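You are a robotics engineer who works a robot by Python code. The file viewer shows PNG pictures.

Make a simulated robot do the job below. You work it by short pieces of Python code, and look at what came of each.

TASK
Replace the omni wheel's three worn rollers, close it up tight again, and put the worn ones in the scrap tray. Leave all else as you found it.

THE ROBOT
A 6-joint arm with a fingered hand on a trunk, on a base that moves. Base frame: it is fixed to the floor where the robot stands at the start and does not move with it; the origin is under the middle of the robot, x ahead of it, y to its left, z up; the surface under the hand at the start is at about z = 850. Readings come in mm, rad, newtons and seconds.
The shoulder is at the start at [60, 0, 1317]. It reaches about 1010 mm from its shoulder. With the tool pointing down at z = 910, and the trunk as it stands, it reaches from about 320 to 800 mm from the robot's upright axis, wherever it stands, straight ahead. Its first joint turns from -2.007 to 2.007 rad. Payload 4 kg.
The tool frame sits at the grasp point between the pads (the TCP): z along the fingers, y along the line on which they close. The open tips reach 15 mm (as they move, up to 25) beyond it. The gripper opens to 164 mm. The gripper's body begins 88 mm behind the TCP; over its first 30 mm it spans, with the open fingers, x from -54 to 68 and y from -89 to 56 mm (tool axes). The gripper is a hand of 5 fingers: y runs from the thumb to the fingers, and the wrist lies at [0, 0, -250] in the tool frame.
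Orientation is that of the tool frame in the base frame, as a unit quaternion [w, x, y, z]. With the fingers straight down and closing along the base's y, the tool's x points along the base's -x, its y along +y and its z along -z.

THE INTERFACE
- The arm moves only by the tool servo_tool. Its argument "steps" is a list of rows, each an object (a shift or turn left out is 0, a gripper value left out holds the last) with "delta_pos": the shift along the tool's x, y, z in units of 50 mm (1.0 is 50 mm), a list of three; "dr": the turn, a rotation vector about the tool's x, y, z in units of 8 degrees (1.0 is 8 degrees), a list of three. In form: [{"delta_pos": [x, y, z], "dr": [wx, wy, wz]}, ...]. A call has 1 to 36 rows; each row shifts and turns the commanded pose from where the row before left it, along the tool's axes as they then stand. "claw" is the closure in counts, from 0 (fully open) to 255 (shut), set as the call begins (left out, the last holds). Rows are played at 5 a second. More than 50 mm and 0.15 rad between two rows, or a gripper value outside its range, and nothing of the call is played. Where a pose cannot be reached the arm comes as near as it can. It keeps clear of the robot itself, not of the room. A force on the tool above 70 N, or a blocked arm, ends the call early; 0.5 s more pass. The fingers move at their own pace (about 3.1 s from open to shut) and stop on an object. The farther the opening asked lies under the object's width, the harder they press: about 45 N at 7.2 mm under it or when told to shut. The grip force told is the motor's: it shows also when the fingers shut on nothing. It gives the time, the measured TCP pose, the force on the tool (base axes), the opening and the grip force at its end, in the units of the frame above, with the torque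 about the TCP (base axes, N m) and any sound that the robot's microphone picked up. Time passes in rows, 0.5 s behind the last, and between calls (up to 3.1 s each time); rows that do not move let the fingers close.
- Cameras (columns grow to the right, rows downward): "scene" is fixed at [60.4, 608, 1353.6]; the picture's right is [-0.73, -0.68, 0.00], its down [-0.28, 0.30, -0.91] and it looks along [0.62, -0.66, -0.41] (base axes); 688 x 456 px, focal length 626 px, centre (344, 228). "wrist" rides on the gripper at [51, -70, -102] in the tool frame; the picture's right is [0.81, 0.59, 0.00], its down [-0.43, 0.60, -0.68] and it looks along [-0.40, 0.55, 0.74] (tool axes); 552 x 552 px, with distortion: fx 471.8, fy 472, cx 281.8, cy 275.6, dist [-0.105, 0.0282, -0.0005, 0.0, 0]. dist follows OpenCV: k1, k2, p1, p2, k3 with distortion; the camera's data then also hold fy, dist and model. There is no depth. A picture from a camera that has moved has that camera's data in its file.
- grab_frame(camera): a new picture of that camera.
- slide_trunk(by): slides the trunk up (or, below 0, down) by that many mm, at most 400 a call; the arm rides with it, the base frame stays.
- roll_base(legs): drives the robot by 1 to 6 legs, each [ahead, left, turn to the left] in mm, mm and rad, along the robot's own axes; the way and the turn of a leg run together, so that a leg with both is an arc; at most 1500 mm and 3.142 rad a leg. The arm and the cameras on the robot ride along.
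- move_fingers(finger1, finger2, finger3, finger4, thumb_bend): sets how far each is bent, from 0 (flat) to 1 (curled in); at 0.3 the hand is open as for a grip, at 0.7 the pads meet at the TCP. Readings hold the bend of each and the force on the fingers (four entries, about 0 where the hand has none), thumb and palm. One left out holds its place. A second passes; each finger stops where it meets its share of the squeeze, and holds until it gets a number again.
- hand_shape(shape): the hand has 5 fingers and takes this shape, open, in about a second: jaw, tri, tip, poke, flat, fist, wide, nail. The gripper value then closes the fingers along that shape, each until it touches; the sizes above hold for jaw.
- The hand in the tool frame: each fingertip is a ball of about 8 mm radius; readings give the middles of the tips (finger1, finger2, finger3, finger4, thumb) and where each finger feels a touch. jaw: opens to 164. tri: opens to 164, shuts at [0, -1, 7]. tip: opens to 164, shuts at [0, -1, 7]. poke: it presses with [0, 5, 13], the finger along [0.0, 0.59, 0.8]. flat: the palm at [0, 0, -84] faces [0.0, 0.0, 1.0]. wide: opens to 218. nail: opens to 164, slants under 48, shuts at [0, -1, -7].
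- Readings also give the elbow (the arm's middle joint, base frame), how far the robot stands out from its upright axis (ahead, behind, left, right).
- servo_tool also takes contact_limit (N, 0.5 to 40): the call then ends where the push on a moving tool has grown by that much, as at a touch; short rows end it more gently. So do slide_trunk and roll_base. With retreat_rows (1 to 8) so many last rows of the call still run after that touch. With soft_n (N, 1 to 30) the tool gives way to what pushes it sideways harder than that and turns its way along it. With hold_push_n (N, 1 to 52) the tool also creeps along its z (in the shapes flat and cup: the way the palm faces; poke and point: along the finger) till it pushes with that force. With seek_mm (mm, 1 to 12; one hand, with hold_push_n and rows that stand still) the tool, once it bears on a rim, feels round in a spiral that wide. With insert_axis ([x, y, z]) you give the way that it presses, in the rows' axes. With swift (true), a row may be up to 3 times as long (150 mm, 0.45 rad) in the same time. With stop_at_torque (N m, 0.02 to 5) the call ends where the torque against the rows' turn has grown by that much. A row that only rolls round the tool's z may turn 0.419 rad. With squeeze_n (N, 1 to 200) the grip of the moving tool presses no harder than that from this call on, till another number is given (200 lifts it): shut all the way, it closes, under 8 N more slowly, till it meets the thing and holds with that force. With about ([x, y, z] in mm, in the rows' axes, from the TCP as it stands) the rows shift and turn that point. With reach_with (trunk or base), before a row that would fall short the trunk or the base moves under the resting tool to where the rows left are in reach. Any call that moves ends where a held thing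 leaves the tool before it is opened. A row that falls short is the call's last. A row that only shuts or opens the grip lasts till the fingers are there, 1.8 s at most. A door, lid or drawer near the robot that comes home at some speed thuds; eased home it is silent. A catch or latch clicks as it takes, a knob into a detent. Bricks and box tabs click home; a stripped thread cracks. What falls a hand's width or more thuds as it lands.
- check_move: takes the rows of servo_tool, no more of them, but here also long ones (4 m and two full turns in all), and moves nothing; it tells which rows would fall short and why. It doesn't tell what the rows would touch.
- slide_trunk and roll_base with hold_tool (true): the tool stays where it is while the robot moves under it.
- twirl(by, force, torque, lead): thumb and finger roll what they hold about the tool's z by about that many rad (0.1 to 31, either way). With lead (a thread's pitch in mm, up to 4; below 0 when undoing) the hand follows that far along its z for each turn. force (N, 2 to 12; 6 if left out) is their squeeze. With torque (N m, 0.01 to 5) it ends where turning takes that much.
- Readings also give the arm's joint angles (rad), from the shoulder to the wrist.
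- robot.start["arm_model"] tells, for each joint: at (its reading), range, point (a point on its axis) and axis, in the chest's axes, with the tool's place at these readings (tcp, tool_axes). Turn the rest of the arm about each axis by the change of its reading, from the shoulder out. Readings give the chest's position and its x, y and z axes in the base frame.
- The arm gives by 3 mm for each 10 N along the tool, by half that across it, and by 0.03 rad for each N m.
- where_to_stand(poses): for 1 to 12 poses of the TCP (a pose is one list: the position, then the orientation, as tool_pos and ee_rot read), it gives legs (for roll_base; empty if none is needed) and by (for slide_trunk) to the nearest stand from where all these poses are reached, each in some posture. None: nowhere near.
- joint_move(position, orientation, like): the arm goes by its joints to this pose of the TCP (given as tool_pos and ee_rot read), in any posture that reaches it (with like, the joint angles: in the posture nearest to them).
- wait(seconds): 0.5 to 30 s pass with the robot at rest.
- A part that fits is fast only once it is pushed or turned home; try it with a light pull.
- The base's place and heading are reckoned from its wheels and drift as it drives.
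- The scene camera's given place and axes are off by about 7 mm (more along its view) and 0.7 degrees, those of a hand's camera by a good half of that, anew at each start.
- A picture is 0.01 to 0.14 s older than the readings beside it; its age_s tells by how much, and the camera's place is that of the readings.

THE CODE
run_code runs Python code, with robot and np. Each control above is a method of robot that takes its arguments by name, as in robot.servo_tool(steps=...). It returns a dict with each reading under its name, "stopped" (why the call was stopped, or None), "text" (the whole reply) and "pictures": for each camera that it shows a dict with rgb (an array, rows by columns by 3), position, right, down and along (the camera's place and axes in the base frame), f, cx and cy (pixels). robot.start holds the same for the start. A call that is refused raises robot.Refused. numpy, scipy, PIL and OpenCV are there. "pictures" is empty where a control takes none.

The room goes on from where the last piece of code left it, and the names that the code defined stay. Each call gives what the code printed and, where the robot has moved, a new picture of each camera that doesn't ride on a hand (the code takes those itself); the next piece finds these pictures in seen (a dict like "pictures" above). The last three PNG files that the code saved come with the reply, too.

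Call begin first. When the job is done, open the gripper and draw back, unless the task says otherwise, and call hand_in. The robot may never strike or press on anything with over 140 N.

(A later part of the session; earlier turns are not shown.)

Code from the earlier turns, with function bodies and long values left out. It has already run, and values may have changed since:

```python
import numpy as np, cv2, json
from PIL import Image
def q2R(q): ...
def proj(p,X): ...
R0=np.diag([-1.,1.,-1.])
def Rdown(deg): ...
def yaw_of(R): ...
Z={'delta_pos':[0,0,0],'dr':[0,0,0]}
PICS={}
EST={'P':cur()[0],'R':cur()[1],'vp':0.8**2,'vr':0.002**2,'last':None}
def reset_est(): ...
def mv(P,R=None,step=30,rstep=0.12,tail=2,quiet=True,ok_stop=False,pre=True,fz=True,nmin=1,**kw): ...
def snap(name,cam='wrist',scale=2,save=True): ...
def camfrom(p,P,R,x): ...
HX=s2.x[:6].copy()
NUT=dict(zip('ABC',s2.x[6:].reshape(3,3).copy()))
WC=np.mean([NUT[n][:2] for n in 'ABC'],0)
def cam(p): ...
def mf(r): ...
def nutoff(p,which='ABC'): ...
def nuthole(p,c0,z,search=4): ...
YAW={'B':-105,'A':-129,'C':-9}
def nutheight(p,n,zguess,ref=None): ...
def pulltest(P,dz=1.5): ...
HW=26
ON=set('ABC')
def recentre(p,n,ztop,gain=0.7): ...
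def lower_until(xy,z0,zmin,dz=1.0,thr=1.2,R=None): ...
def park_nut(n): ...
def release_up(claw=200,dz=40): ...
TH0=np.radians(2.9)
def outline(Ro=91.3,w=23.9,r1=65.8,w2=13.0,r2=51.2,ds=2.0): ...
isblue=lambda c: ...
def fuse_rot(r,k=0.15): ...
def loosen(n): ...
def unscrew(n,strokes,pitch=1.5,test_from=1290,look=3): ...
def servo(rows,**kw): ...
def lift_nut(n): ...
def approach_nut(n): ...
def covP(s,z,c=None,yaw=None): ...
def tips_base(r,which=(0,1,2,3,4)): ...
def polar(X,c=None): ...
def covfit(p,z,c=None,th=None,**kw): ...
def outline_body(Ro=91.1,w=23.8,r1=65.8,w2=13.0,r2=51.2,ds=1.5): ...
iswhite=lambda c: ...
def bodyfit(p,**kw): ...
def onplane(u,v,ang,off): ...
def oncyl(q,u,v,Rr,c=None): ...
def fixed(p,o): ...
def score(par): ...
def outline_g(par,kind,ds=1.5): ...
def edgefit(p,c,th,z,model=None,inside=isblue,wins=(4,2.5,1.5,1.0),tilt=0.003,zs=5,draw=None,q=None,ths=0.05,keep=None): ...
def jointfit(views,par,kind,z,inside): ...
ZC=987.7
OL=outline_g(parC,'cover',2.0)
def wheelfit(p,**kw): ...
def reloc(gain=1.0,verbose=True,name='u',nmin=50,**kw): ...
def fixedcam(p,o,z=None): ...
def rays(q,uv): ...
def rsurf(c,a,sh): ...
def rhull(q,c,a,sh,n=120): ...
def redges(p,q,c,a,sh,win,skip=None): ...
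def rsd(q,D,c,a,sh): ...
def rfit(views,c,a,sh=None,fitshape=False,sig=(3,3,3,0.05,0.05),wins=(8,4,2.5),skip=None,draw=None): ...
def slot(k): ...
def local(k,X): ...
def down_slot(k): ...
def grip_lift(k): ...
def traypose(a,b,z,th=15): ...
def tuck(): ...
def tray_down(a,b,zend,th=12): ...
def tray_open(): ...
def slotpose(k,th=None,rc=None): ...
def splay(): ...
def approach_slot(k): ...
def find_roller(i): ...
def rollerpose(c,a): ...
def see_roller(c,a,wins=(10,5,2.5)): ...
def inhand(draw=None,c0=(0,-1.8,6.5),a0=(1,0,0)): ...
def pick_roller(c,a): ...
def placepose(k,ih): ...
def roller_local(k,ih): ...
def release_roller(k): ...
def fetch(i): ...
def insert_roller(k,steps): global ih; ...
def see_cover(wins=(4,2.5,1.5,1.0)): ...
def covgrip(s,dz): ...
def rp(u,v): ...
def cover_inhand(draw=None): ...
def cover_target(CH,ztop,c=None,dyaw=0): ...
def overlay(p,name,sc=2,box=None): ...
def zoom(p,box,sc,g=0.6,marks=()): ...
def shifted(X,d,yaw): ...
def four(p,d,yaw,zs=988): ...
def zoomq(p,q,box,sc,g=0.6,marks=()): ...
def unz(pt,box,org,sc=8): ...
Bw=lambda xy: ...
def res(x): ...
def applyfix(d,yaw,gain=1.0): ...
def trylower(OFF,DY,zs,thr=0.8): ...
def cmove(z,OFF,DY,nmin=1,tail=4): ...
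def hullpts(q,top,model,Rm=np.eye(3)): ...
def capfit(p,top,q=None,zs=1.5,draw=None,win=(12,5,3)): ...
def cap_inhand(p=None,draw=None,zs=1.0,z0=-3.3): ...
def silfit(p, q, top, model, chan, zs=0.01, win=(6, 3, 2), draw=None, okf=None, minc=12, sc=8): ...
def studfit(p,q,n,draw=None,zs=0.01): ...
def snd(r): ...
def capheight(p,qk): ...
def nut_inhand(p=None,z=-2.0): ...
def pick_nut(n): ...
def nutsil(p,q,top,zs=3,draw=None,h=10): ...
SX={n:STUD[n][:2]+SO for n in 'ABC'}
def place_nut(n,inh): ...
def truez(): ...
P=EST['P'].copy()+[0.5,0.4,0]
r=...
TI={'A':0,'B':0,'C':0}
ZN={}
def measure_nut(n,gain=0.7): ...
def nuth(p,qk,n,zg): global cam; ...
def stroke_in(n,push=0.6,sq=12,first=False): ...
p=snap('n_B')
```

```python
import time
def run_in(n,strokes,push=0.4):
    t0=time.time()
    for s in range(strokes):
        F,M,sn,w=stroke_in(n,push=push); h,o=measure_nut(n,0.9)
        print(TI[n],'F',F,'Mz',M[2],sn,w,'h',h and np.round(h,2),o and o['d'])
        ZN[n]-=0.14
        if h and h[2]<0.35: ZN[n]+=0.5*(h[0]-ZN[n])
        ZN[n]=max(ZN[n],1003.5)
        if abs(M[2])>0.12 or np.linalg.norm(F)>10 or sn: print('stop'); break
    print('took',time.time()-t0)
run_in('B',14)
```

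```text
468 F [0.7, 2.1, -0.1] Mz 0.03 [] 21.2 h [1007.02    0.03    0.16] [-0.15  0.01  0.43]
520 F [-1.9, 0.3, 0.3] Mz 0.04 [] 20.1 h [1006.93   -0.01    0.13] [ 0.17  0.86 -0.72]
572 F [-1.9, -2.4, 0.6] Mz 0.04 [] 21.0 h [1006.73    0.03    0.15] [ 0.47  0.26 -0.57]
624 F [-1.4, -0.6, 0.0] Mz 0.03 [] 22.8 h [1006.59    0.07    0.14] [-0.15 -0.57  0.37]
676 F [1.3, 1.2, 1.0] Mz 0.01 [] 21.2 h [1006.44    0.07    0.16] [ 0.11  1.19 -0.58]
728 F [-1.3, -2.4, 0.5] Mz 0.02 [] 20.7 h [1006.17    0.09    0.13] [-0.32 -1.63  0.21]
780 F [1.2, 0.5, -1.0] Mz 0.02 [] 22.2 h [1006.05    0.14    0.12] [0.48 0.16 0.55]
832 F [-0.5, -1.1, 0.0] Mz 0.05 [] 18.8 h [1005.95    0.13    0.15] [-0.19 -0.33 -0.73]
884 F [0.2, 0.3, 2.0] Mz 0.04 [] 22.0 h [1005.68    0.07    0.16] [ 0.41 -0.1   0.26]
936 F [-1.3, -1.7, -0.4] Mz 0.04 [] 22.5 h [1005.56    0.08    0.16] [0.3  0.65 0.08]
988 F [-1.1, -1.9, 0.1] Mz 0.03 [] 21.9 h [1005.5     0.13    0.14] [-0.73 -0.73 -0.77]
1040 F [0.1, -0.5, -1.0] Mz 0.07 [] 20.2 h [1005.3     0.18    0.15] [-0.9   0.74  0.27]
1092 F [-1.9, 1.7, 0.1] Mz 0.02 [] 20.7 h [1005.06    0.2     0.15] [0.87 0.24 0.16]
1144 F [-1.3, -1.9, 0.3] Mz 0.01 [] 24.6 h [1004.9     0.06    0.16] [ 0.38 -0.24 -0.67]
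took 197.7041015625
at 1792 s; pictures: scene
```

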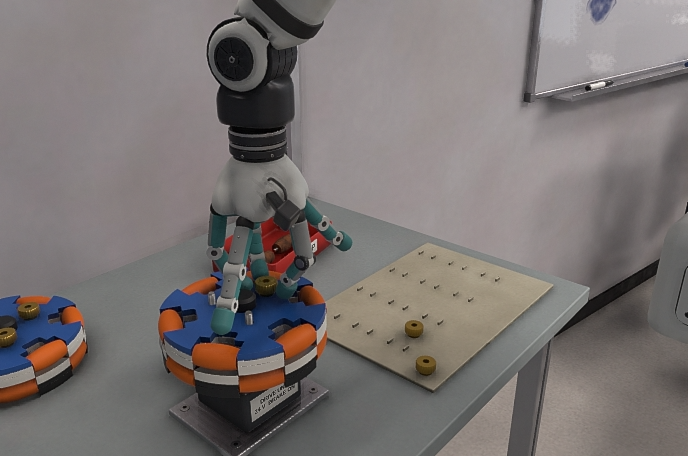

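```python
run_in('B',14)
```

```text
1196 F [-1.5, -2.1, 1.0] Mz 0.01 [] 21.1 h [1004.59    0.07    0.22] [-0.91 -0.24  0.57]
1248 F [2.0, 1.8, -0.1] Mz 0.01 [] 20.5 h [1004.54    0.11    0.15] [ 0.74 -0.07 -0.65]
1300 F [-0.1, 0.7, 0.4] Mz 0.03 [] 21.9 h [1004.27   -0.16    0.17] [-0.58  0.26  0.42]
1352 F [-1.5, -0.3, 0.7] Mz 0.06 [] 21.2 h [1004.13   -0.13    0.16] [ 0.23 -0.77 -0.36]
1404 F [0.7, 2.3, -0.7] Mz 0.03 [] 21.7 h [1004.02   -0.22    0.17] [-0.6   0.15 -0.41]
1456 F [0.9, 0.7, 1.5] Mz 0.05 [] 20.4 h [1003.78   -0.19    0.18] [0.35 0.05 0.19]
1508 F [-0.4, 0.3, 0.4] Mz 0.02 [] 21.2 h [1003.8    -0.19    0.15] [ 0.71  0.49 -0.75]
1560 F [-1.4, 0.5, -0.5] Mz 0.09 [] 20.7 h [1003.81    0.03    0.13] [-0.08 -0.13  0.34]
1612 F [-0.5, 0.9, 0.1] Mz 0.15 [] 21.2 h [1003.71    0.01    0.12] [-0.45  0.42  0.21]
stop
took 156.55096817016602
at 1854 s; pictures: scene
```

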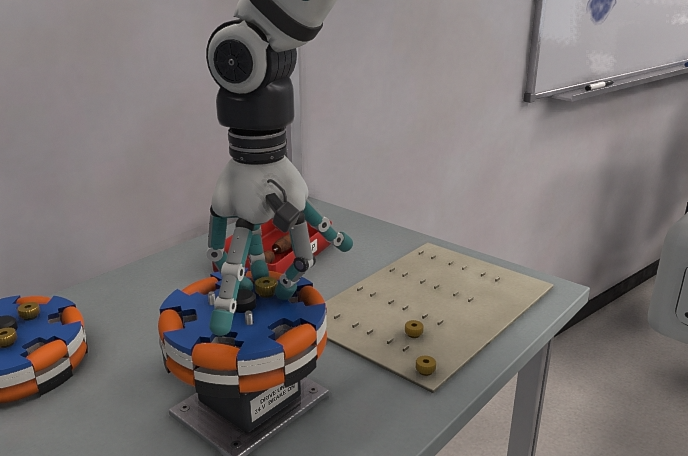

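```python
def tighten(n,sq=25,tmax=0.3,dth=4,amax=52):
    y0=YAW[n]+HW; P=np.r_[SX[n],1005.7]
    r=mv(P,Rdown(y0),tail=2,fz=False,pre=False); reloc(0.9,verbose=False); r=mv(P,Rdown(y0),tail=2,fz=False,pre=False)
    r=servo([Z]*6,claw=250,squeeze_n=sq); print('grip',r['gripper_width'],r['grip_force'],mf(r),r['moment'],r['finger forces'])
    snap('t0',save=False); out=[]
    for a in np.arange(dth,amax+0.1,dth):
        r=mv(P,Rdown(y0-a),tail=2,fz=False,pre=False); M=r['moment'][2]; ft=np.array(r['fingertips'])[[1,2,4]]
        print(a,'Mz',M,'F',mf(r),'yaw %.1f'%yaw_of(q2R(r['ee_rot'])),r['finger forces'],snd(r)); out.append((a,M))
        if M>tmax or snd(r): break
    snap('t1',save=False)
    return out
T=tighten('B')
Image.fromarray(np.hstack([zoom(PICS[k],(210,170,370,330),4,0.6) for k in ('t0','t1')])).save('z.png')
```

```text
grip 22.3 24.7 [-0.38  1.17  0.21] [0.0, -0.02, -0.05] [0.0, 14.1, 13.9, 0.1, 22.1, 0.1]
4.0 Mz -0.01 F [ 1.19  0.89 -0.05] yaw -82.5 [0.0, 15.3, 13.2, 0.0, 20.7, 0.0] []
8.0 Mz 0.09 F [-1.14 -0.04 -0.26] yaw -86.5 [0.0, 13.8, 13.1, 0.0, 21.4, 0.0] []
12.0 Mz 0.13 F [-2.34  1.39 -2.25] yaw -90.6 [0.1, 13.9, 12.9, 0.0, 22.0, 0.1] []
16.0 Mz 0.16 F [-2.57  1.12 -2.39] yaw -94.5 [0.0, 13.7, 12.8, 0.0, 22.9, 0.0] []
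20.0 Mz 0.16 F [-1.66  2.02 -2.36] yaw -98.3 [0.1, 13.8, 12.2, 0.0, 23.7, 0.1] []
24.0 Mz 0.21 F [-0.6  -0.34 -2.35] yaw -102.2 [0.1, 13.3, 13.8, 0.0, 25.1, 0.0] []
28.0 Mz 0.23 F [ 0.81  0.04 -2.77] yaw -106.3 [0.1, 14.4, 13.4, 0.0, 24.8, 0.0] []
32.0 Mz 0.19 F [ 0.13 -0.14 -2.13] yaw -110.4 [0.1, 14.7, 13.5, 0.0, 25.5, 0.0] []
36.0 Mz 0.24 F [ 0.76 -0.46 -3.22] yaw -114.3 [0.1, 14.6, 13.4, 0.0, 25.6, 0.0] []
40.0 Mz 0.09 F [ 1.58 -1.44 -2.94] yaw -118.2 [0.0, 17.0, 7.3, 0.0, 18.7, 0.0] []
44.0 Mz 0.0 F [-8.23  0.81  1.14] yaw -122.6 [0.0, 20.2, 18.8, 0.0, 27.4, 0.0] []
48.0 Mz 0.11 F [-8.84  1.01  2.97] yaw -126.5 [0.1, 16.3, 9.8, 0.1, 34.9, 0.0] []
52.0 Mz 0.16 F [-9.64 -0.79  3.68] yaw -130.6 [0.0, 16.8, 9.6, 0.0, 35.1, 0.0] []
at 1868 s; pictures: scene, z.png
```

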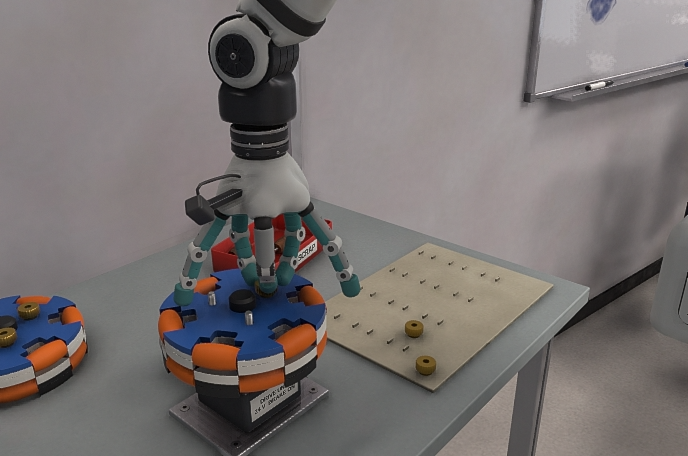

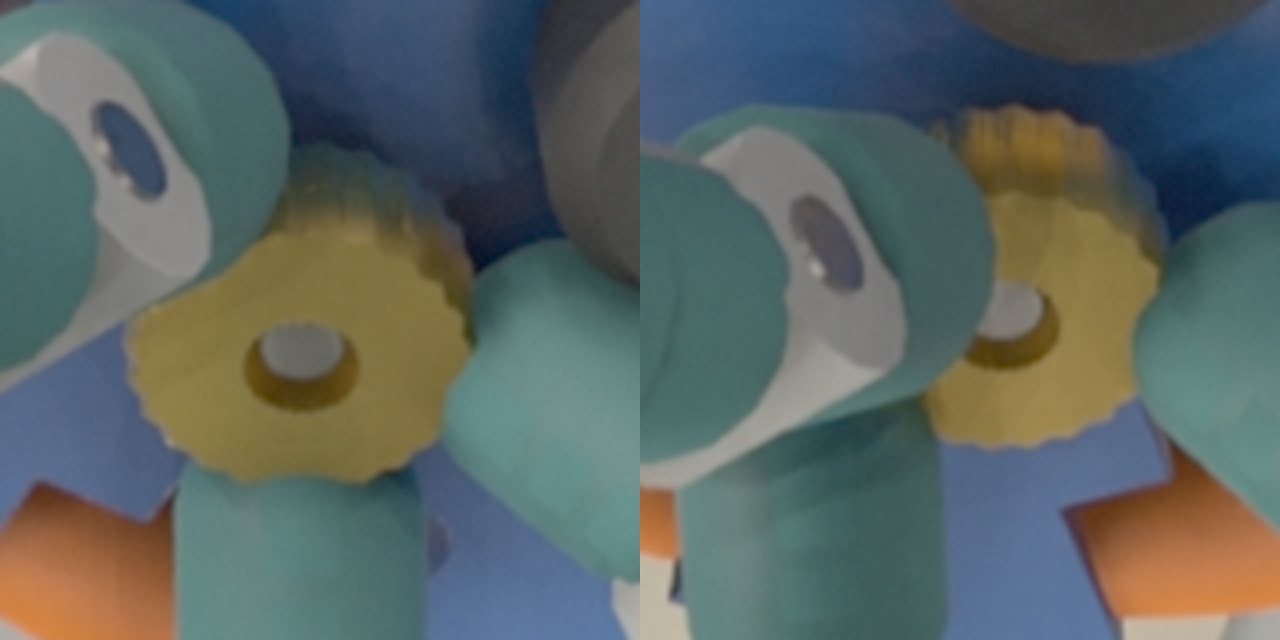

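```python
r=servo([Z]*6,claw=205); print(mf(r),r['finger forces'],r['fingertips'])
r=mv(np.r_[SX['B'],1006],Rdown(YAW['B']+HW),rstep=0.1,tail=3,fz=False); print(mf(r),r['finger forces']); reloc()
def knurl(p,qk,n,z=1003.8,name=None):
    im=cv2.GaussianBlur(p['rgb'].astype(np.float32),(0,0),0.4); ch=np.clip(100*np.log((im[...,0]+6)/(im[...,2]+6)),-60,120).astype(np.float32)
    th=np.radians(np.arange(0,360,1.0)); rs=np.arange(10.5,15,0.1)
    X=np.stack([SX[n][0]+rs[None]*np.cos(th)[:,None],SX[n][1]+rs[None]*np.sin(th)[:,None],np.full((360,len(rs)),z)],2)
    uv=proj(qk,X.reshape(-1,3)).reshape(360,len(rs),2).astype(np.float32)
    v=cv2.remap(ch,uv[...,0],uv[...,1],cv2.INTER_LINEAR); col=cv2.remap(p['rgb'],uv[...,0],uv[...,1],cv2.INTER_CUBIC)
    i,o=v[:,:5].mean(1),v[:,-5:].mean(1); ok=(i-o>60)&(i>50)
    re=rs[0]+0.1*np.clip((v-o[:,None])/np.maximum(i-o,1)[:,None],0,1).sum(1)
    if name: Image.fromarray(cv2.resize(np.clip(255*(col.transpose(1,0,2)/255.)**0.6,0,255).astype(np.uint8),None,fx=3.4,fy=4)).save(name+'.png')
    best=[]
    for N in range(18,36):
        A=np.c_[np.ones(360),np.cos(th),np.sin(th),np.cos(2*th),np.sin(2*th),np.cos(N*th),np.sin(N*th)][ok]; c=np.linalg.lstsq(A,re[ok],rcond=None)[0]
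        best.append((np.hypot(c[5],c[6]),N,np.degrees(np.arctan2(c[6],c[5]))/N%(360/N)))
    return best,int(ok.sum())
p=snap('t2',save=False); o=wheelfit(p); qk=fixedcam(p,o,ZC); print(nuth(p,qk,'B',1003.8)); b,k=knurl(p,qk,'B',name='z'); print(k,np.round(sorted(b)[::-1][:4],2))
for kk in ('t0','t1'):
    pk=PICS[kk]; o=edgefit(pk,WC,TH0,ZC,model=OL); b,k=knurl(pk,fixedcam(pk,o,ZC),'B'); print(kk,k,np.round(sorted(b)[::-1][:4],2))
```

```text
[0.75 0.31 0.04] [0.0, 1.5, 0.1, 0.1, 0.0, 0.1] [[110.7, -35.3, -9.9], [14.7, 19.6, 6.6], [-14.3, 17.2, 6.9], [-112.1, -35.3, -10.3], [0.0, -23.3, 6.9]]
[ 0.11  0.1  -0.03] [0.0, 0.0, 0.1, 0.0, 0.0, 0.0]
reloc [ 0.86 -0.37 -2.56] yaw 0.02 [-0.04 -0.03] 163 0.16
(np.float64(1003.587113737284), np.float64(-0.07289301392372985), np.float64(0.16252370530392096))
267 [[ 0.14 23.   11.87]
 [ 0.11 24.    8.16]
 [ 0.09 18.    8.44]
 [ 0.08 32.    4.35]]
t0 265 [[ 0.11 21.   10.68]
 [ 0.09 19.   12.09]
 [ 0.07 23.   15.02]
 [ 0.07 22.    2.96]]
t1 150 [[ 0.1  23.   10.5 ]
 [ 0.09 24.    8.57]
 [ 0.08 18.    0.91]
 [ 0.08 20.    5.03]]
at 1875 s; pictures: scene, z.png
```

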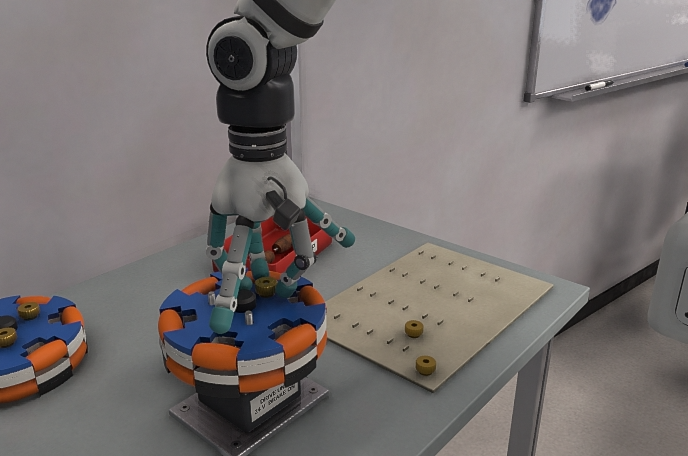

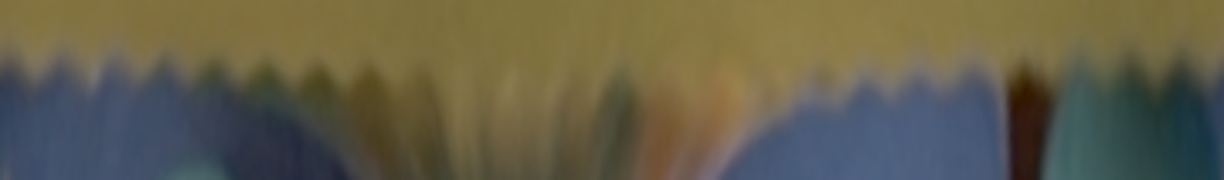

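```python
def phase(n,p=None,z=1003.7):
    p=p or snap('u',save=False); o=edgefit(p,WC,TH0,ZC,model=OL); qk=fixedcam(p,o,ZC)
    im=cv2.GaussianBlur(p['rgb'].astype(np.float32),(0,0),0.4); ch=np.clip(100*np.log((im[...,0]+6)/(im[...,2]+6)),-20,70).astype(np.float32)
    h=nuth(p,qk,n,z); zz=h[0] if h and abs(h[0]-z)<1 else z
    a0=np.degrees(np.arctan2(*(SX[n]-qk['position'][:2])[::-1])); th=np.radians(a0+np.arange(-100,100,1.0)); rs=np.arange(10.8,14.6,0.1)
    X=np.stack([SX[n][0]+rs[None]*np.cos(th)[:,None],SX[n][1]+rs[None]*np.sin(th)[:,None],np.full((len(th),len(rs)),zz)],2)
    uv=proj(qk,X.reshape(-1,3)).reshape(len(th),len(rs),2).astype(np.float32); v=cv2.remap(ch,uv[...,0],uv[...,1],cv2.INTER_LINEAR)
    i,oo=v[:,:4].mean(1),v[:,-4:].mean(1); ok=(i-oo>45)
    re=rs[0]+0.1*np.clip((v-oo[:,None])/np.maximum(i-oo,1)[:,None],0,1).sum(1)
    from scipy.ndimage import uniform_filter1d, minimum_filter1d
    ok=minimum_filter1d(ok.astype(int),15)>0; e=re-uniform_filter1d(re,15)
    c=(e*np.exp(1j*24*th))[ok].mean()*2
    return round(np.degrees(np.angle(c))/24%15,1),round(abs(c),2),int(ok.sum()),round(zz,2)
print([phase('B',PICS[k]) for k in ('t0','t1','t2')])
def tight_stroke(n,sq=30,amax=20,dth=4,tmax=0.4,z=1004.6):
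    y0=YAW[n]+12; P=np.r_[SX[n],z]
    r=mv(P,Rdown(y0),tail=2,fz=False,pre=False); reloc(0.9,verbose=False); r=mv(P,Rdown(y0),tail=2,fz=False,pre=False); ph0=phase(n)
    r=servo([Z]*6,claw=250,squeeze_n=sq); Ms=[]; 
    for a in np.arange(dth,amax+0.1,dth):
        r=mv(P,Rdown(y0-a),tail=2,fz=False,pre=False); M=r['moment'][2]; Ms.append((M,phase(n)[0]))
        if M>tmax or snd(r) or np.linalg.norm(mf(r))>7: break
    print('F',mf(r),r['finger forces'],snd(r))
    r=servo([Z]*5,claw=205); r=mv(P,Rdown(y0),tail=2,fz=False,pre=False); reloc(0.9,verbose=False)
    print(ph0,[(float(a),float(b)) for a,b in Ms],phase(n))
tight_stroke('B')
```

```text
[(np.float64(11.9), np.float64(0.09), 171, np.float64(1003.82)), (np.float64(8.8), np.float64(0.13), 86, np.float64(1003.99)), (np.float64(9.4), np.float64(0.13), 178, np.float64(1003.59))]
F [ 1.14 -3.3  -1.74] [0.0, 16.6, 15.6, 0.1, 27.6, 0.0] []
(np.float64(9.5), np.float64(0.11), 171, np.float64(1003.65)) [(0.11, 8.9), (0.07, 8.1), (0.1, 8.1), (0.13, 7.5), (0.15, 7.2)] (np.float64(8.0), np.float64(0.12), 174, np.float64(1003.7))
at 1890 s; pictures: scene
```

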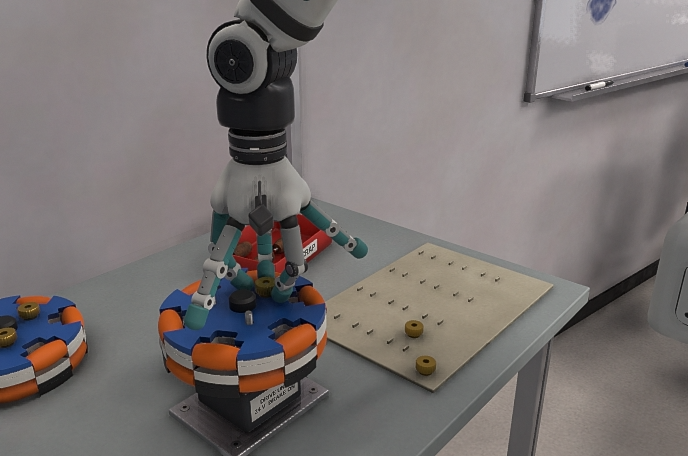

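```python
tight_stroke('B',sq=42,amax=32,tmax=0.3)
```

```text
mv STOP t 1899.4 pos [551.2, 216.4, 1005.8] yaw -116.3 F [-12.6, 5.6, 3.2] M [0.03, 0.09, 0.07] w 8.6 g 42.0 stop stopped in row 3: the held thing left the tool; the commanded pose is now the measured one
    ['mean force: [-13.67, -3.8, 1.67]', 'touch: [-, -, -, -, [-0.7, -3.8, 1.0]]', "joints allow a turn about the tool's z of: [2.094, -3.84]", 'stopped in row 3: the held thing left the tool; the commanded pose is now the measured one']
Traceback (most recent call last):
  File "code124", line 1, in <module>
    tight_stroke('B',sq=42,amax=32,tmax=0.3)
    ~~~~~~~~~~~~^^^^^^^^^^^^^^^^^^^^^^^^^^^^
  File "code123", line 20, in tight_stroke
    r=mv(P,Rdown(y0-a),tail=2,fz=False,pre=False); M=r['moment'][2]; Ms.append((M,phase(n)[0]))
  File "code17", line 30, in mv
    raise Halt(r['text'])
Halt: time: 1899.4
tool_pos: [551.2, 216.4, 1005.8]
ee_rot: [-0.002, 0.849, 0.528, -0.011]
contact_force: [-12.6, 5.6, 3.2]
mean force: [-13.67, -3.8, 1.67]
moment: [0.03, 0.09, 0.07]
gripper_width: 8.6
grip_force: 42.0
shape: tip
bend: [0.27, 0.77, 0.78, 0.28, 0.75]
finger forces: [0.0, 0.1, 0.1, 0.0, 34.4, 0.0]
fingertips: [[89.4, -28.9, 5.7], [-8.7, 2.0, -6.3], [-7.5, -11.1, -7.1], [-88.6, -28.7, 5.2], [1.0, -4.1, -0.4]]
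touch: [-, -, -, -, [-0.7, -3.8, 1.0]]
joint angles: [-0.41, 0.698, 0.0, 1.766, 0.0, 0.698, 0.869]
elbow: [297.4, 105.2, 1550.6]
joints allow a turn about the tool's z of: [2.094, -3.84]
trunk travel left (down, up): [-831.0, 159.0]
robot x, y, heading: [2.0, 1.7, 0.001]
stands out: [616.0, 308.0, 322.0, 308.0]
chest position: [0.3, 3.2, 1302.9]
chest axes: [[1.0, 0.0003, 0.0], [-0.0003, 1.0, -0.0023], [0.0, 0.0023, 1.0]]
stopped in row 3: the held thing left the tool; the commanded pose is now the measured one
at 1899 s; pictures: scene
```

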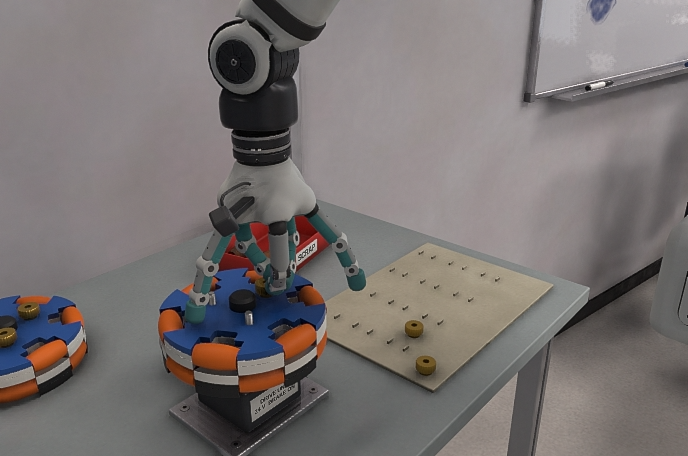

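```python
r=servo([Z]*3,claw=232,squeeze_n=3); print(mf(r),r['finger forces'],r['fingertips'],r['tool_pos'])
reset_est()
r=mv(EST['P']+[0,0,6],step=2,tail=2,fz=False,pre=False,ok_stop=True); print(mf(r),r['finger forces'],r['tool_pos'])
r=mv(EST['P']+[0,0,18],step=4,tail=2,fz=False,pre=False,ok_stop=True,claw=225); print(mf(r),r['finger forces'],r['tool_pos'])
r=servo([Z]*5,claw=195); reset_est()
r=mv(np.r_[SX['B'],1030],Rdown(YAW['B']+12),step=5,tail=3); reloc(); p=snap('t3'); print(phase('B',p)); o=wheelfit(p); print(capheight(p,fixedcam(p,o,ZC)))
```

```text
[-5.54 -4.88  9.13] [0.0, 19.9, 0.1, 0.1, 0.1, 0.1] [[113.3, -36.9, -11.3], [2.6, 5.8, 2.1], [-10.1, 11.2, 7.1], [-112.9, -36.7, -11.2], [-0.5, -14.4, 7.0]] [544.6, 213.1, 1013.3]
[-9.88 -3.55 18.31] [0.1, 20.8, 0.0, 0.1, 0.0, 0.0] [552.7, 213.5, 1019.9]
[0.25 0.45 0.02] [0.0, 0.1, 0.0, 0.1, 0.1, 0.1] [554.3, 214.8, 1031.1]
reloc [ 0.69 -0.23  0.85] yaw 0.23 [0.19 0.1 ] 170 0.2
(np.float64(5.0), np.float64(0.09), 145, np.float64(1003.7))
(np.float64(13.41194550742519), np.float64(0.02986961703117323))
at 1909 s; pictures: scene, t3.png
```

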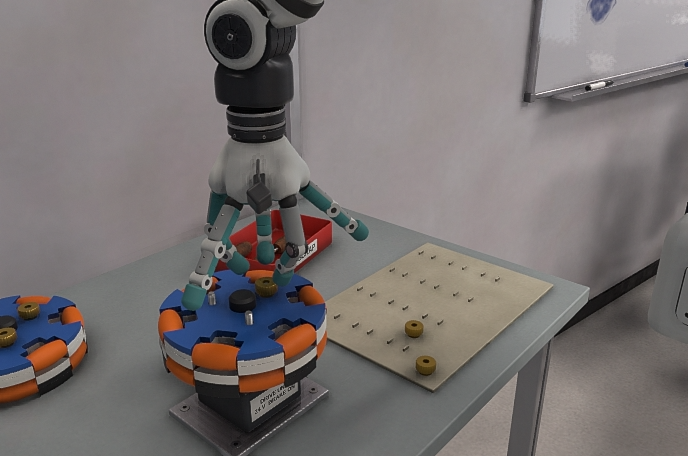

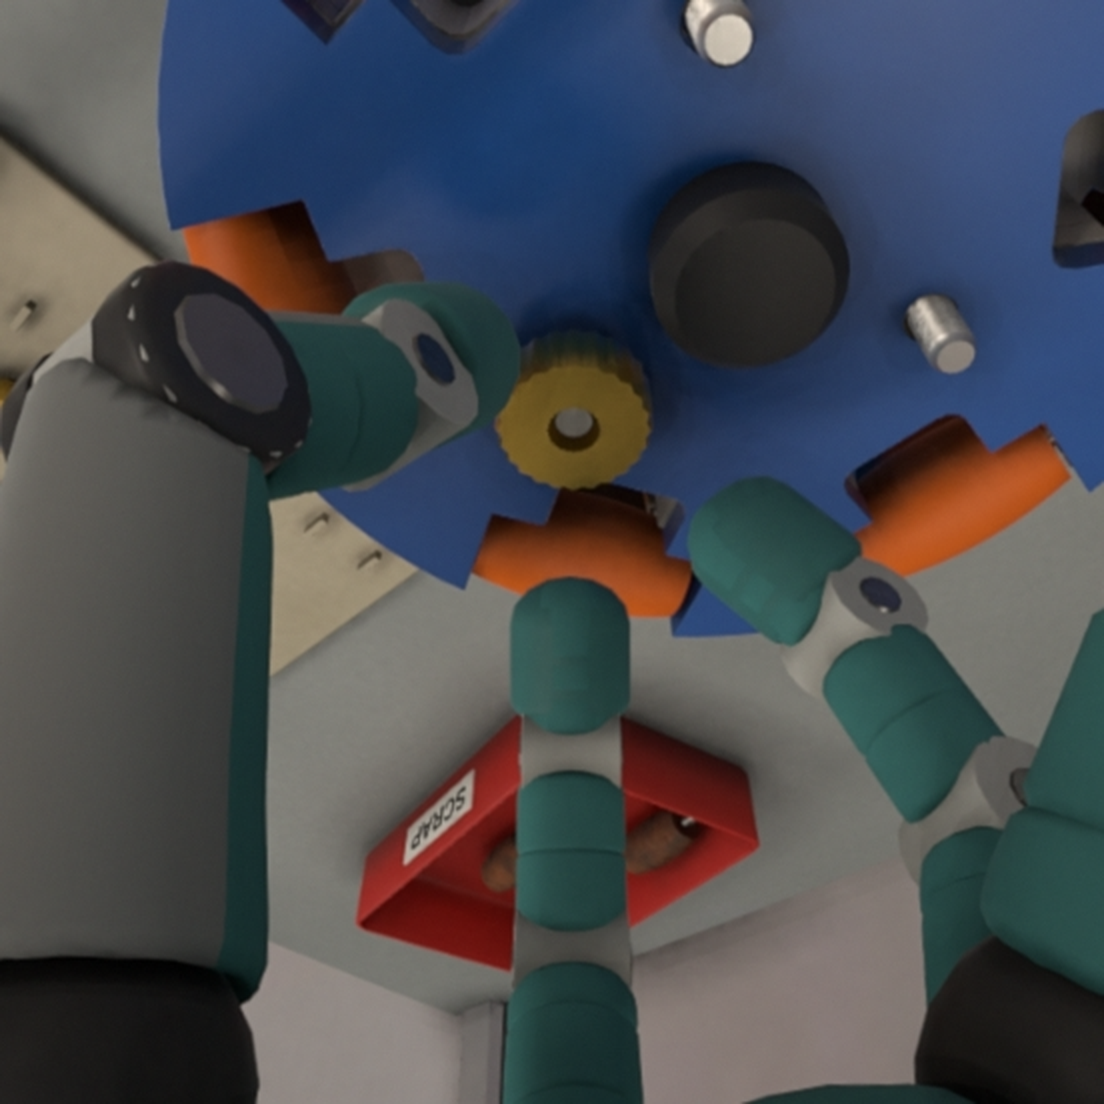

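```python
ON.add('B')
r=servo([Z]*1,claw=185,squeeze_n=12)
pick_nut('A')
```

```text
hole (array([445.32,  60.07]), np.float64(4.277344223829683), np.float64(0.10561555658381565))
hole (array([444.95,  60.35]), np.float64(4.17151955577224), np.float64(0.2631376291814483))
hole (array([444.82,  60.74]), np.float64(4.0601979485447774), np.float64(0.351596722249786))
876 [445.3, 61.1, 876.5] [-0.11 -0.22  0.22] [0.1, 0.1, 0.0, 0.0, 0.0, 0.0]
873.3 [444.3, 60.5, 873.3] [ 0.03  0.57 -0.1 ] [0.0, 0.0, 0.0, 0.0, 0.0, 0.0]
 t 1922.6 pos [444.4, 60.5, 873.2] yaw -90.0 F [0.1, 0.0, 0.2] M [0.01, 0.01, 0.03] w 21.0 g 11.9 stop None
    ['mean force: [0.02, 0.04, 0.35]', 'touch: [-, [8.1, 10.1, 6.4], [-8.2, 10.0, 6.2], -, [-0.4, -13.6, 5.5]]', "joints allow a turn about the tool's z of: [2.793, -3.142]"]
[0.0, 6.6, 6.2, 0.0, 10.9, 0.0] [[89.6, -29.4, 4.4], [10.3, 15.3, 6.0], [-11.1, 14.9, 6.5], [-96.3, -31.1, 2.3], [0.7, -18.6, 6.0]]
 t 1925.3 pos [445.1, 59.9, 918.6] yaw -90.0 F [-0.1, 0.8, 0.3] M [-0.03, 0.0, 0.01] w 21.1 g 11.9 stop None
    ['mean force: [-0.07, 0.35, -0.21]', 'touch: [-, [8.0, 9.8, 6.0], [-8.1, 10.2, 5.4], -, [0.0, -12.6, 6.1]]', "joints allow a turn about the tool's z of: [2.793, -3.142]"]
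(array([-0.68,  0.42,  2.  ]), 3.78, 0.16)
at 1925 s; pictures: scene, n_A.png
```

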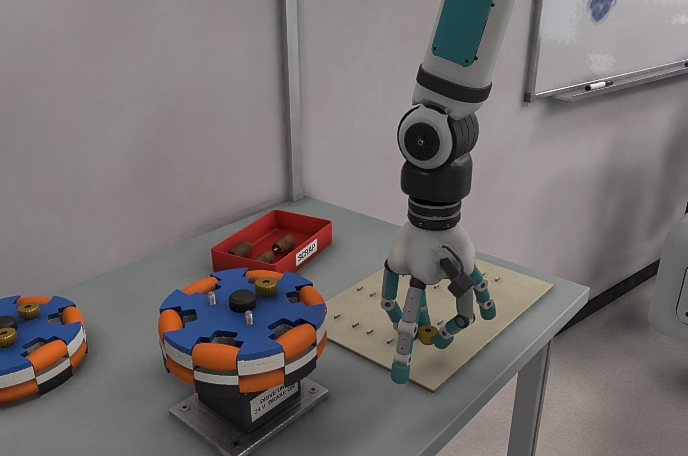

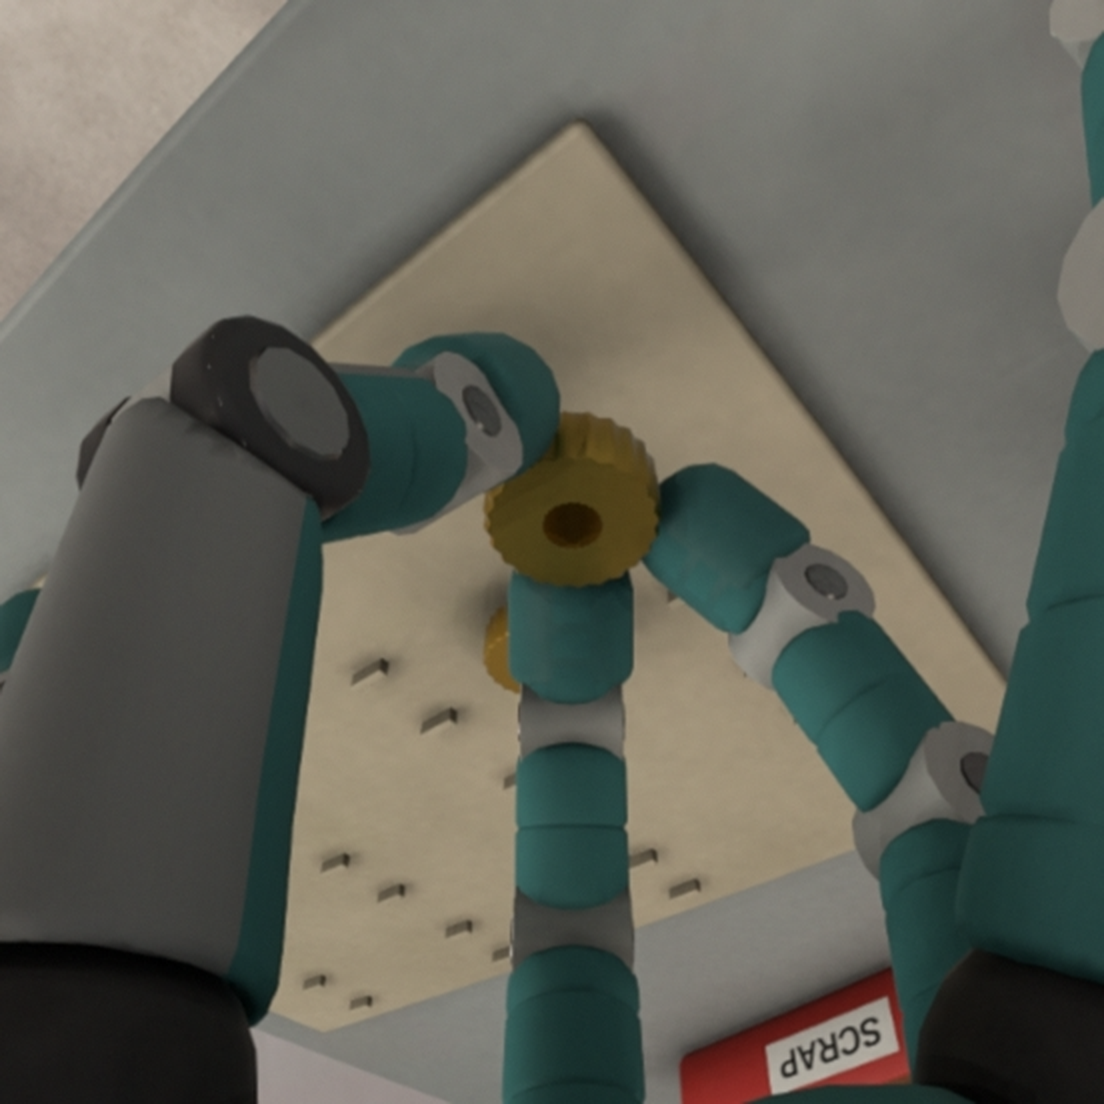

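```python
def nut_pose(p=None):
    p=p or snap('u',save=False); q=camfrom(p,np.zeros(3),R0,HX); s=nutsil(p,q,[0,0,-1],h=10,zs=0.01); return R0.T@s[0],s[1],s[2]
print('B was',nut_pose(PICS['n_B']) if False else '', 'A',nut_pose(PICS['n_A']))
def place_nut(n):
    y=YAW[n]+HW; R=Rdown(y)
    r=mv(np.r_[EST['P'][:2],1068],step=25,tail=0,fz=False)
    r=mv(np.r_[SX[n],1068],R,step=25,tail=3); reloc()
    r=mv(np.r_[SX[n],1040],R,step=7,tail=3,fz=False); fuse_rot(r); reloc()
    p=PICS['u']; o=wheelfit(p); s=studfit(p,fixedcam(p,o,ZC),n); c=nut_pose(p); print('stud',s and (s[0][:2]-SX[n],s[1:3]),'nut',c,nut_inhand(p,-1.2))
    inh=c[0][:2]+[-0.35,-0.2]; xy=SX[n]-(R@np.r_[inh,0])[:2]
    for z in (1027,1022):
        r=mv(np.r_[xy,z],R,step=7,tail=3,fz=False); fuse_rot(r); print(z,r['tool_pos'],mf(r)); reloc()
    P=np.r_[xy,1021.]
    for i in range(26):
        r=mv(P,R,tail=3,fz=False,pre=False); f=mf(r); o=reloc(0.5 if f[2]<0.8 else 0.0,verbose=False); zt=EST['P'][2]-(o['d'][2]*(0.5 if f[2]<0.8 else 1) if o else 0)
        print(P,f,'%.1f'%zt,snd(r))
        if f[2]>1.5 and zt<1010.3: print('on the thread'); break
        if f[2]>5 or np.hypot(*f[:2])>5: print('blocked'); break
        if np.hypot(*f[:2])>0.6: P[:2]+=np.clip(0.3*f[:2],-0.4,0.4)
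        if f[2]<1.5: P[2]-=0.9
    p=snap('n_'+n); return zt
zt=place_nut('A')
```

```text
B was  A (array([-0.18,  0.09,  1.  ]), 63, 0.54)
reloc [ 0.47 -0.83  0.79] yaw 0.18 [-0.03 -0.02] 168 0.1
reloc [-0.3  -0.33 -1.19] yaw 0.06 [ 0.06 -0.08] 122 0.19
stud (array([-0.05, -0.32]), (31, 0.34)) nut (array([-0.34, -0.07,  1.  ]), 45, 0.48) (array([-0.54,  0.43,  1.2 ]), 4.06, 0.13)
1027 [591.1, 269.8, 1026.1] [ 0.18 -0.18 -0.56]
reloc [0.59 0.58 0.54] yaw 0.02 [ 0.07 -0.12] 124 0.2
1022 [591.0, 270.6, 1022.4] [ 0.12  0.2  -0.75]
reloc [0.12 0.11 0.16] yaw 0.03 [ 0.08 -0.11] 120 0.22
[ 590.18  270.63 1021.  ] [ 0.33  0.16 -0.51] 1021.7 []
[ 590.18  270.63 1020.1 ] [ 0.05 -0.55 -0.19] 1021.2 []
[ 590.18  270.63 1019.2 ] [-0.33 -0.02 -0.52] 1019.8 []
[ 590.18  270.63 1018.3 ] [ 0.16  0.2  -0.08] 1017.2 []
[ 590.18  270.63 1017.4 ] [ 0.09  0.11 -0.23] 1017.8 []
[ 590.18  270.63 1016.5 ] [ 0.24 -0.02 -0.87] 1016.4 []
[ 590.18  270.63 1015.6 ] [ 0.72  0.34 -0.45] 1015.8 []
[ 590.4   270.74 1014.7 ] [ 0.16 -0.04 -0.72] 1014.4 []
[ 590.4   270.74 1013.8 ] [0.72 0.5  0.02] 1014.0 []
[ 590.61  270.89 1012.9 ] [ 0.06  0.01 -0.84] 1013.2 []
[ 590.61  270.89 1012.  ] [ 0.04  0.05 -0.48] 1011.9 []
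[ 590.61  270.89 1011.1 ] [ 0.09 -0.28 -0.39] 1011.6 []
[ 590.61  270.89 1010.2 ] [-0.33  0.64 -0.37] 1010.2 []
[ 590.51  271.08 1009.3 ] [-0.21 -1.05 -1.13] 1009.3 []
[ 590.45  270.76 1008.4 ] [ 1.13 -0.28 -0.9 ] 1009.1 []
[ 590.79  270.68 1007.5 ] [1.09 0.31 2.38] 1008.6 []
on the thread
at 1950 s; pictures: scene, n_A.png
```

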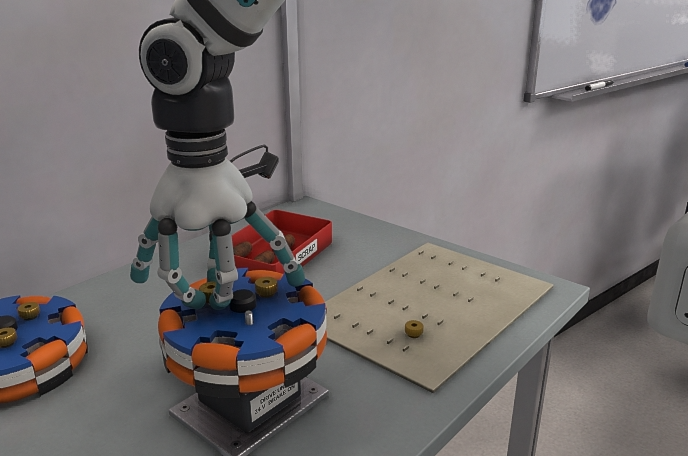

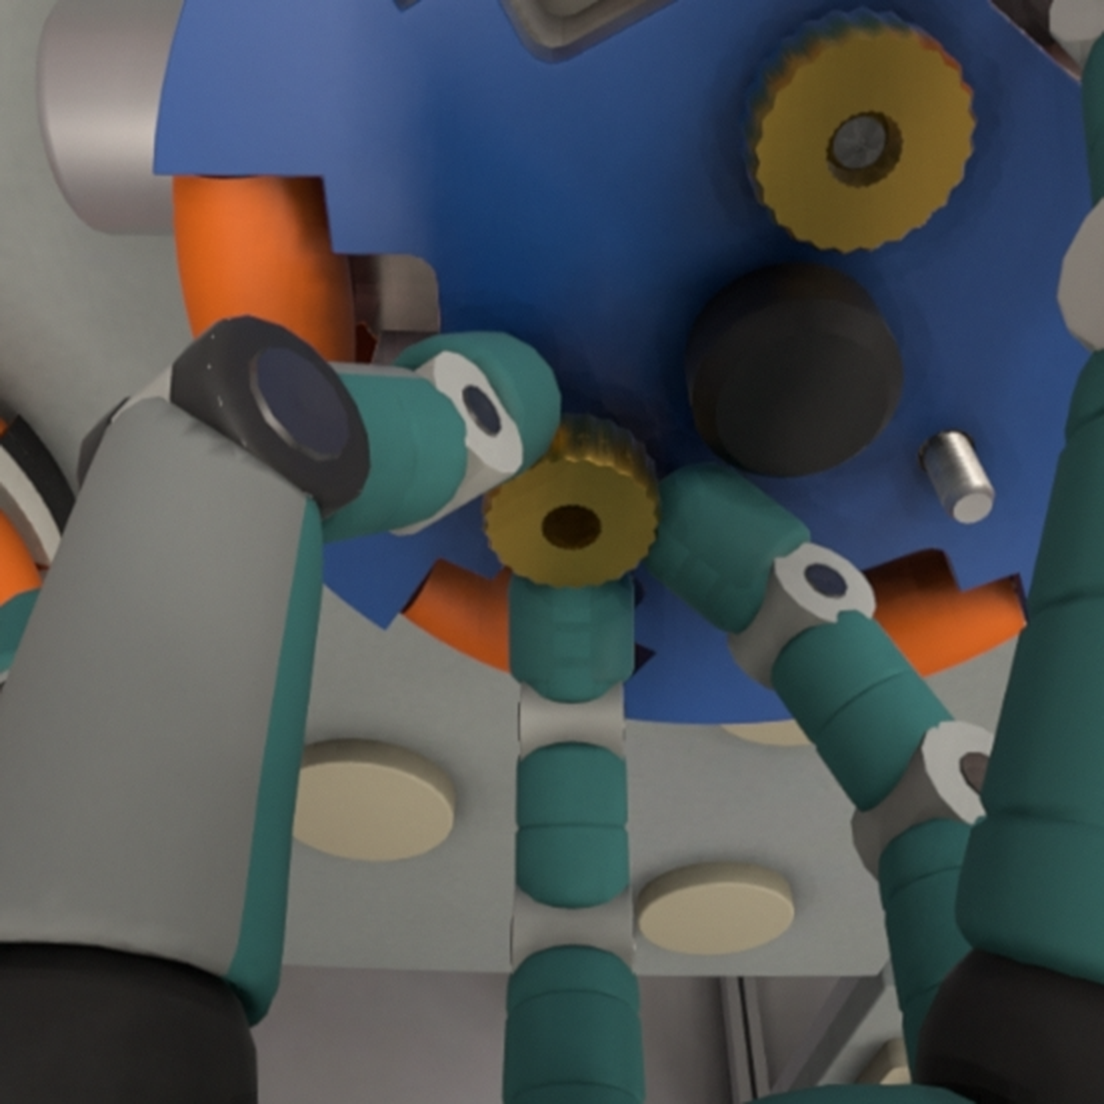

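```python
ZN['A']=1007.9
F,M,sn,w=stroke_in('A',first=True); h,o=measure_nut('A',0.9); print(TI['A'],F,M,sn,h)
run_in('A',15,push=0.7)
```

```text
52 [1.0, 0.1, 3.7] [0.03, 0.03, 0.0] [] (np.float64(1008.4379904363241), np.float64(-0.11638035061716218), np.float64(0.07254323793194398))
104 F [0.8, 2.2, -0.6] Mz 0.02 [] 21.4 h [1008.29   -0.13    0.12] [ 0.14  0.65 -1.05]
156 F [-1.3, -1.1, -0.1] Mz 0.01 [] 21.4 h [1008.04   -0.18    0.1 ] [ 0.43  0.68 -1.66]
208 F [-0.5, -1.1, 0.4] Mz 0.01 [] 21.5 h [1007.9    -0.15    0.08] [ 0.13 -0.37  0.55]
260 F [0.1, -4.7, 0.4] Mz 0.05 [] 21.0 h [1007.83   -0.04    0.09] [-0.01 -0.14 -1.37]
312 F [-0.5, 1.0, 0.9] Mz 0.06 [] 19.9 h [1007.64   -0.13    0.1 ] [-0.09 -0.13 -0.66]
364 F [2.0, 0.6, -0.6] Mz 0.07 [] 21.1 h [1007.36   -0.11    0.06] [ 0.24 -0.2  -1.7 ]
416 F [-1.0, 3.5, 0.8] Mz 0.06 [] 18.7 h [1007.29   -0.15    0.07] [-0.11  0.27 -0.8 ]
468 F [-1.6, -1.7, -0.2] Mz 0.02 [] 21.3 h [1006.96   -0.15    0.08] [-0.35 -0.1  -0.8 ]
520 F [1.5, 1.4, 0.5] Mz 0.02 [] 22.2 h [1006.79   -0.14    0.07] [-0.58 -0.53  0.18]
572 F [1.2, 1.6, 0.6] Mz -0.01 [] 21.6 h [1006.7    -0.05    0.07] [ 0.94 -0.09 -1.39]
624 F [-3.7, 0.7, -0.2] Mz 0.02 [] 22.2 h [1006.61   -0.15    0.08] [-0.51  0.07 -0.59]
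676 F [-0.5, 2.2, 1.1] Mz 0.01 [] 22.4 h [1006.38   -0.08    0.09] [ 0.13  0.02 -1.14]
728 F [2.4, 1.8, 0.1] Mz 0.02 [] 22.7 h [1006.18   -0.08    0.07] [-0.11  0.68 -0.1 ]
780 F [-0.3, 0.6, 0.0] Mz 0.05 [] 23.8 h [1006.05   -0.18    0.08] [ 1.01  0.47 -1.06]
832 F [0.2, -0.5, 1.0] Mz -0.01 [] 22.3 h [1005.82   -0.21    0.07] [-0.73  0.17 -1.13]
took 174.64912009239197
at 2055 s; pictures: scene
```

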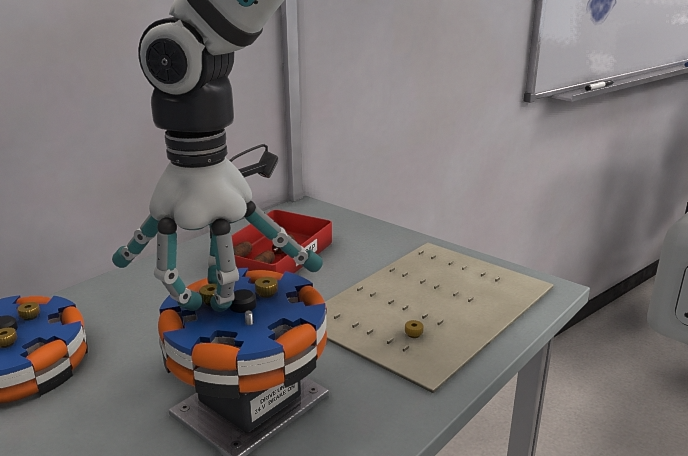

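```python
run_in('A',16,push=0.4)
```

```text
884 F [2.6, -1.4, 0.4] Mz 0.05 [] 21.7 h [1005.57   -0.14    0.08] [-0.4  -0.58  0.16]
936 F [-0.6, -0.9, 0.8] Mz 0.05 [] 24.2 h [1005.51   -0.14    0.07] [ 0.47 -0.23 -0.47]
988 F [-0.2, 0.3, -0.2] Mz 0.0 [] 22.4 h [1005.29   -0.17    0.07] [ 0.43  0.06 -1.09]
1040 F [-0.3, -0.6, 2.2] Mz 0.07 [] 21.3 h [1005.17   -0.13    0.08] [0.09 1.   0.25]
1092 F [-1.6, -1.8, -0.1] Mz 0.02 [] 21.8 h [1004.98   -0.22    0.09] [-0.45 -0.66  0.82]
1144 F [0.2, -0.8, 0.1] Mz 0.05 [] 20.4 h [1004.8    -0.17    0.06] [ 0.21 -0.56 -0.03]
1196 F [0.7, 1.3, 0.2] Mz 0.01 [] 20.6 h [1004.56   -0.16    0.07] [-0.03  0.06 -0.43]
1248 F [-0.6, -1.7, -0.3] Mz 0.0 [] 22.7 h [1004.43   -0.14    0.08] [ 0.05  0.22 -0.3 ]
1300 F [0.6, 0.2, -0.1] Mz 0.02 [] 22.4 h [1004.23   -0.09    0.1 ] [-0.94  0.16  0.36]
1352 F [1.5, 0.1, 0.0] Mz 0.01 [] 20.9 h [1004.09   -0.1     0.07] [ 0.68 -0.39 -1.64]
1404 F [-0.9, -0.6, 0.2] Mz 0.05 [] 23.0 h [1004.01   -0.18    0.06] [0.52 0.01 0.19]
1456 F [-1.6, -1.0, -0.2] Mz 0.04 [] 22.0 h [1003.71   -0.2     0.08] [-0.25 -0.55  0.87]
1508 F [-0.5, 3.1, 0.6] Mz -0.01 [] 21.6 h [1003.59   -0.25    0.09] [-0.45  0.28 -0.76]
1560 F [-0.7, -0.9, -0.4] Mz 0.04 [] 20.8 h [1003.68   -0.11    0.09] [0.26 0.63 0.25]
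1612 F [-2.9, 1.0, 0.8] Mz 0.22 [] 20.5 h [1003.6    -0.14    0.09] [0.01 0.03 0.24]
stop
took 293.943528175354
at 2155 s; pictures: scene
```

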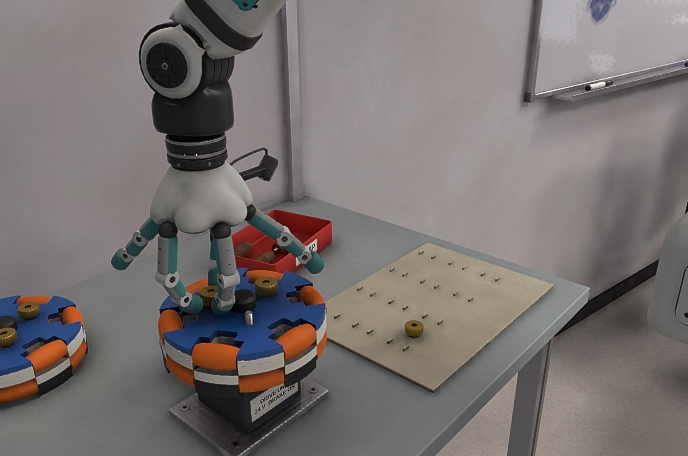

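```python
def tight_stroke(n,sq=15,amax=40,dth=4,tmax=0.35,z=1005.0,claw=240):
    y0=YAW[n]+min(amax/2,HW); P=np.r_[SX[n],z]
    r=mv(P,Rdown(y0),tail=2,fz=False,pre=False); reloc(0.9,verbose=False); r=mv(P,Rdown(y0),tail=2,fz=False,pre=False); ph0=phase(n)
    r=servo([Z]*6,claw=claw,squeeze_n=sq); Ms=[]
    for a in np.arange(dth,amax+0.1,dth):
        r=mv(P,Rdown(y0-a),tail=2,fz=False,pre=False,ok_stop=True); M=r['moment'][2]; ph=phase(n); ft=np.array(r['fingertips'])[[1,2,4]]
        print(a,'Mz',M,'phase',ph[0],ph[1],'F',mf(r),'tips',np.round(np.degrees(np.arctan2(ft[:,1],ft[:,0]))),ft[:,2],snd(r))
        if M>tmax or snd(r) or np.linalg.norm(mf(r))>5 or r['stopped'] or ft[:,2].min()<2.5: break
    r=servo([Z]*5,claw=205); r=mv(P,Rdown(y0),tail=2,fz=False,pre=False); reloc(0.9,verbose=False)
    print('before',[float(v) for v in ph0],'after',[float(v) for v in phase(n)])
tight_stroke('A',amax=48)
```

```text
4.0 Mz 0.03 phase 7.1 0.12 F [ 1.5   0.6  -0.03] tips [ 55. 127. -92.] [6.3 6.2 6.1] []
8.0 Mz 0.07 phase 6.8 0.11 F [ 1.41  0.89 -1.89] tips [ 50. 123. -92.] [6.5 6.3 6.1] []
12.0 Mz 0.08 phase 6.4 0.1 F [ 0.49 -1.06 -2.1 ] tips [ 50. 121. -92.] [6.5 6.2 6.1] []
16.0 Mz 0.09 phase 6.4 0.1 F [ 0.1  -0.36 -0.57] tips [ 59. 123. -92.] [6.3 6.1 6.1] []
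20.0 Mz 0.18 phase 5.2 0.1 F [ 0.3  -0.14 -1.78] tips [ 59. 123. -92.] [6.3 6.1 6.1] []
24.0 Mz 0.16 phase 3.6 0.1 F [ 0.46  1.39 -0.51] tips [ 57. 122. -92.] [6.4 6.3 6.1] []
28.0 Mz 0.22 phase 0.3 0.1 F [1.09 0.81 0.25] tips [ 57. 122. -92.] [6.4 6.3 6.1] []
32.0 Mz 0.22 phase 12.1 0.1 F [0.91 1.4  0.07] tips [ 57. 126. -92.] [6.4 5.6 6.1] []
36.0 Mz 0.25 phase 8.9 0.09 F [ 0.69  0.55 -0.21] tips [ 57. 123. -92.] [6.4 6.5 6.1] []
40.0 Mz 0.21 phase 4.1 0.09 F [ 1.3   0.66 -0.32] tips [ 57. 127. -92.] [6.4 5.7 6.1] []
44.0 Mz 0.25 phase 3.7 0.1 F [ 0.59  1.27 -2.29] tips [ 57. 126. -92.] [6.4 6.8 6.1] []
48.0 Mz 0.19 phase 4.2 0.12 F [ 2.02  0.46 -1.38] tips [ 54. 137. -90.] [5.4 6.8 6.2] []
before [7.3, 0.12, 180.0, 1003.63] after [5.7, 0.08, 171.0, 1003.62]
at 2172 s; pictures: scene
```

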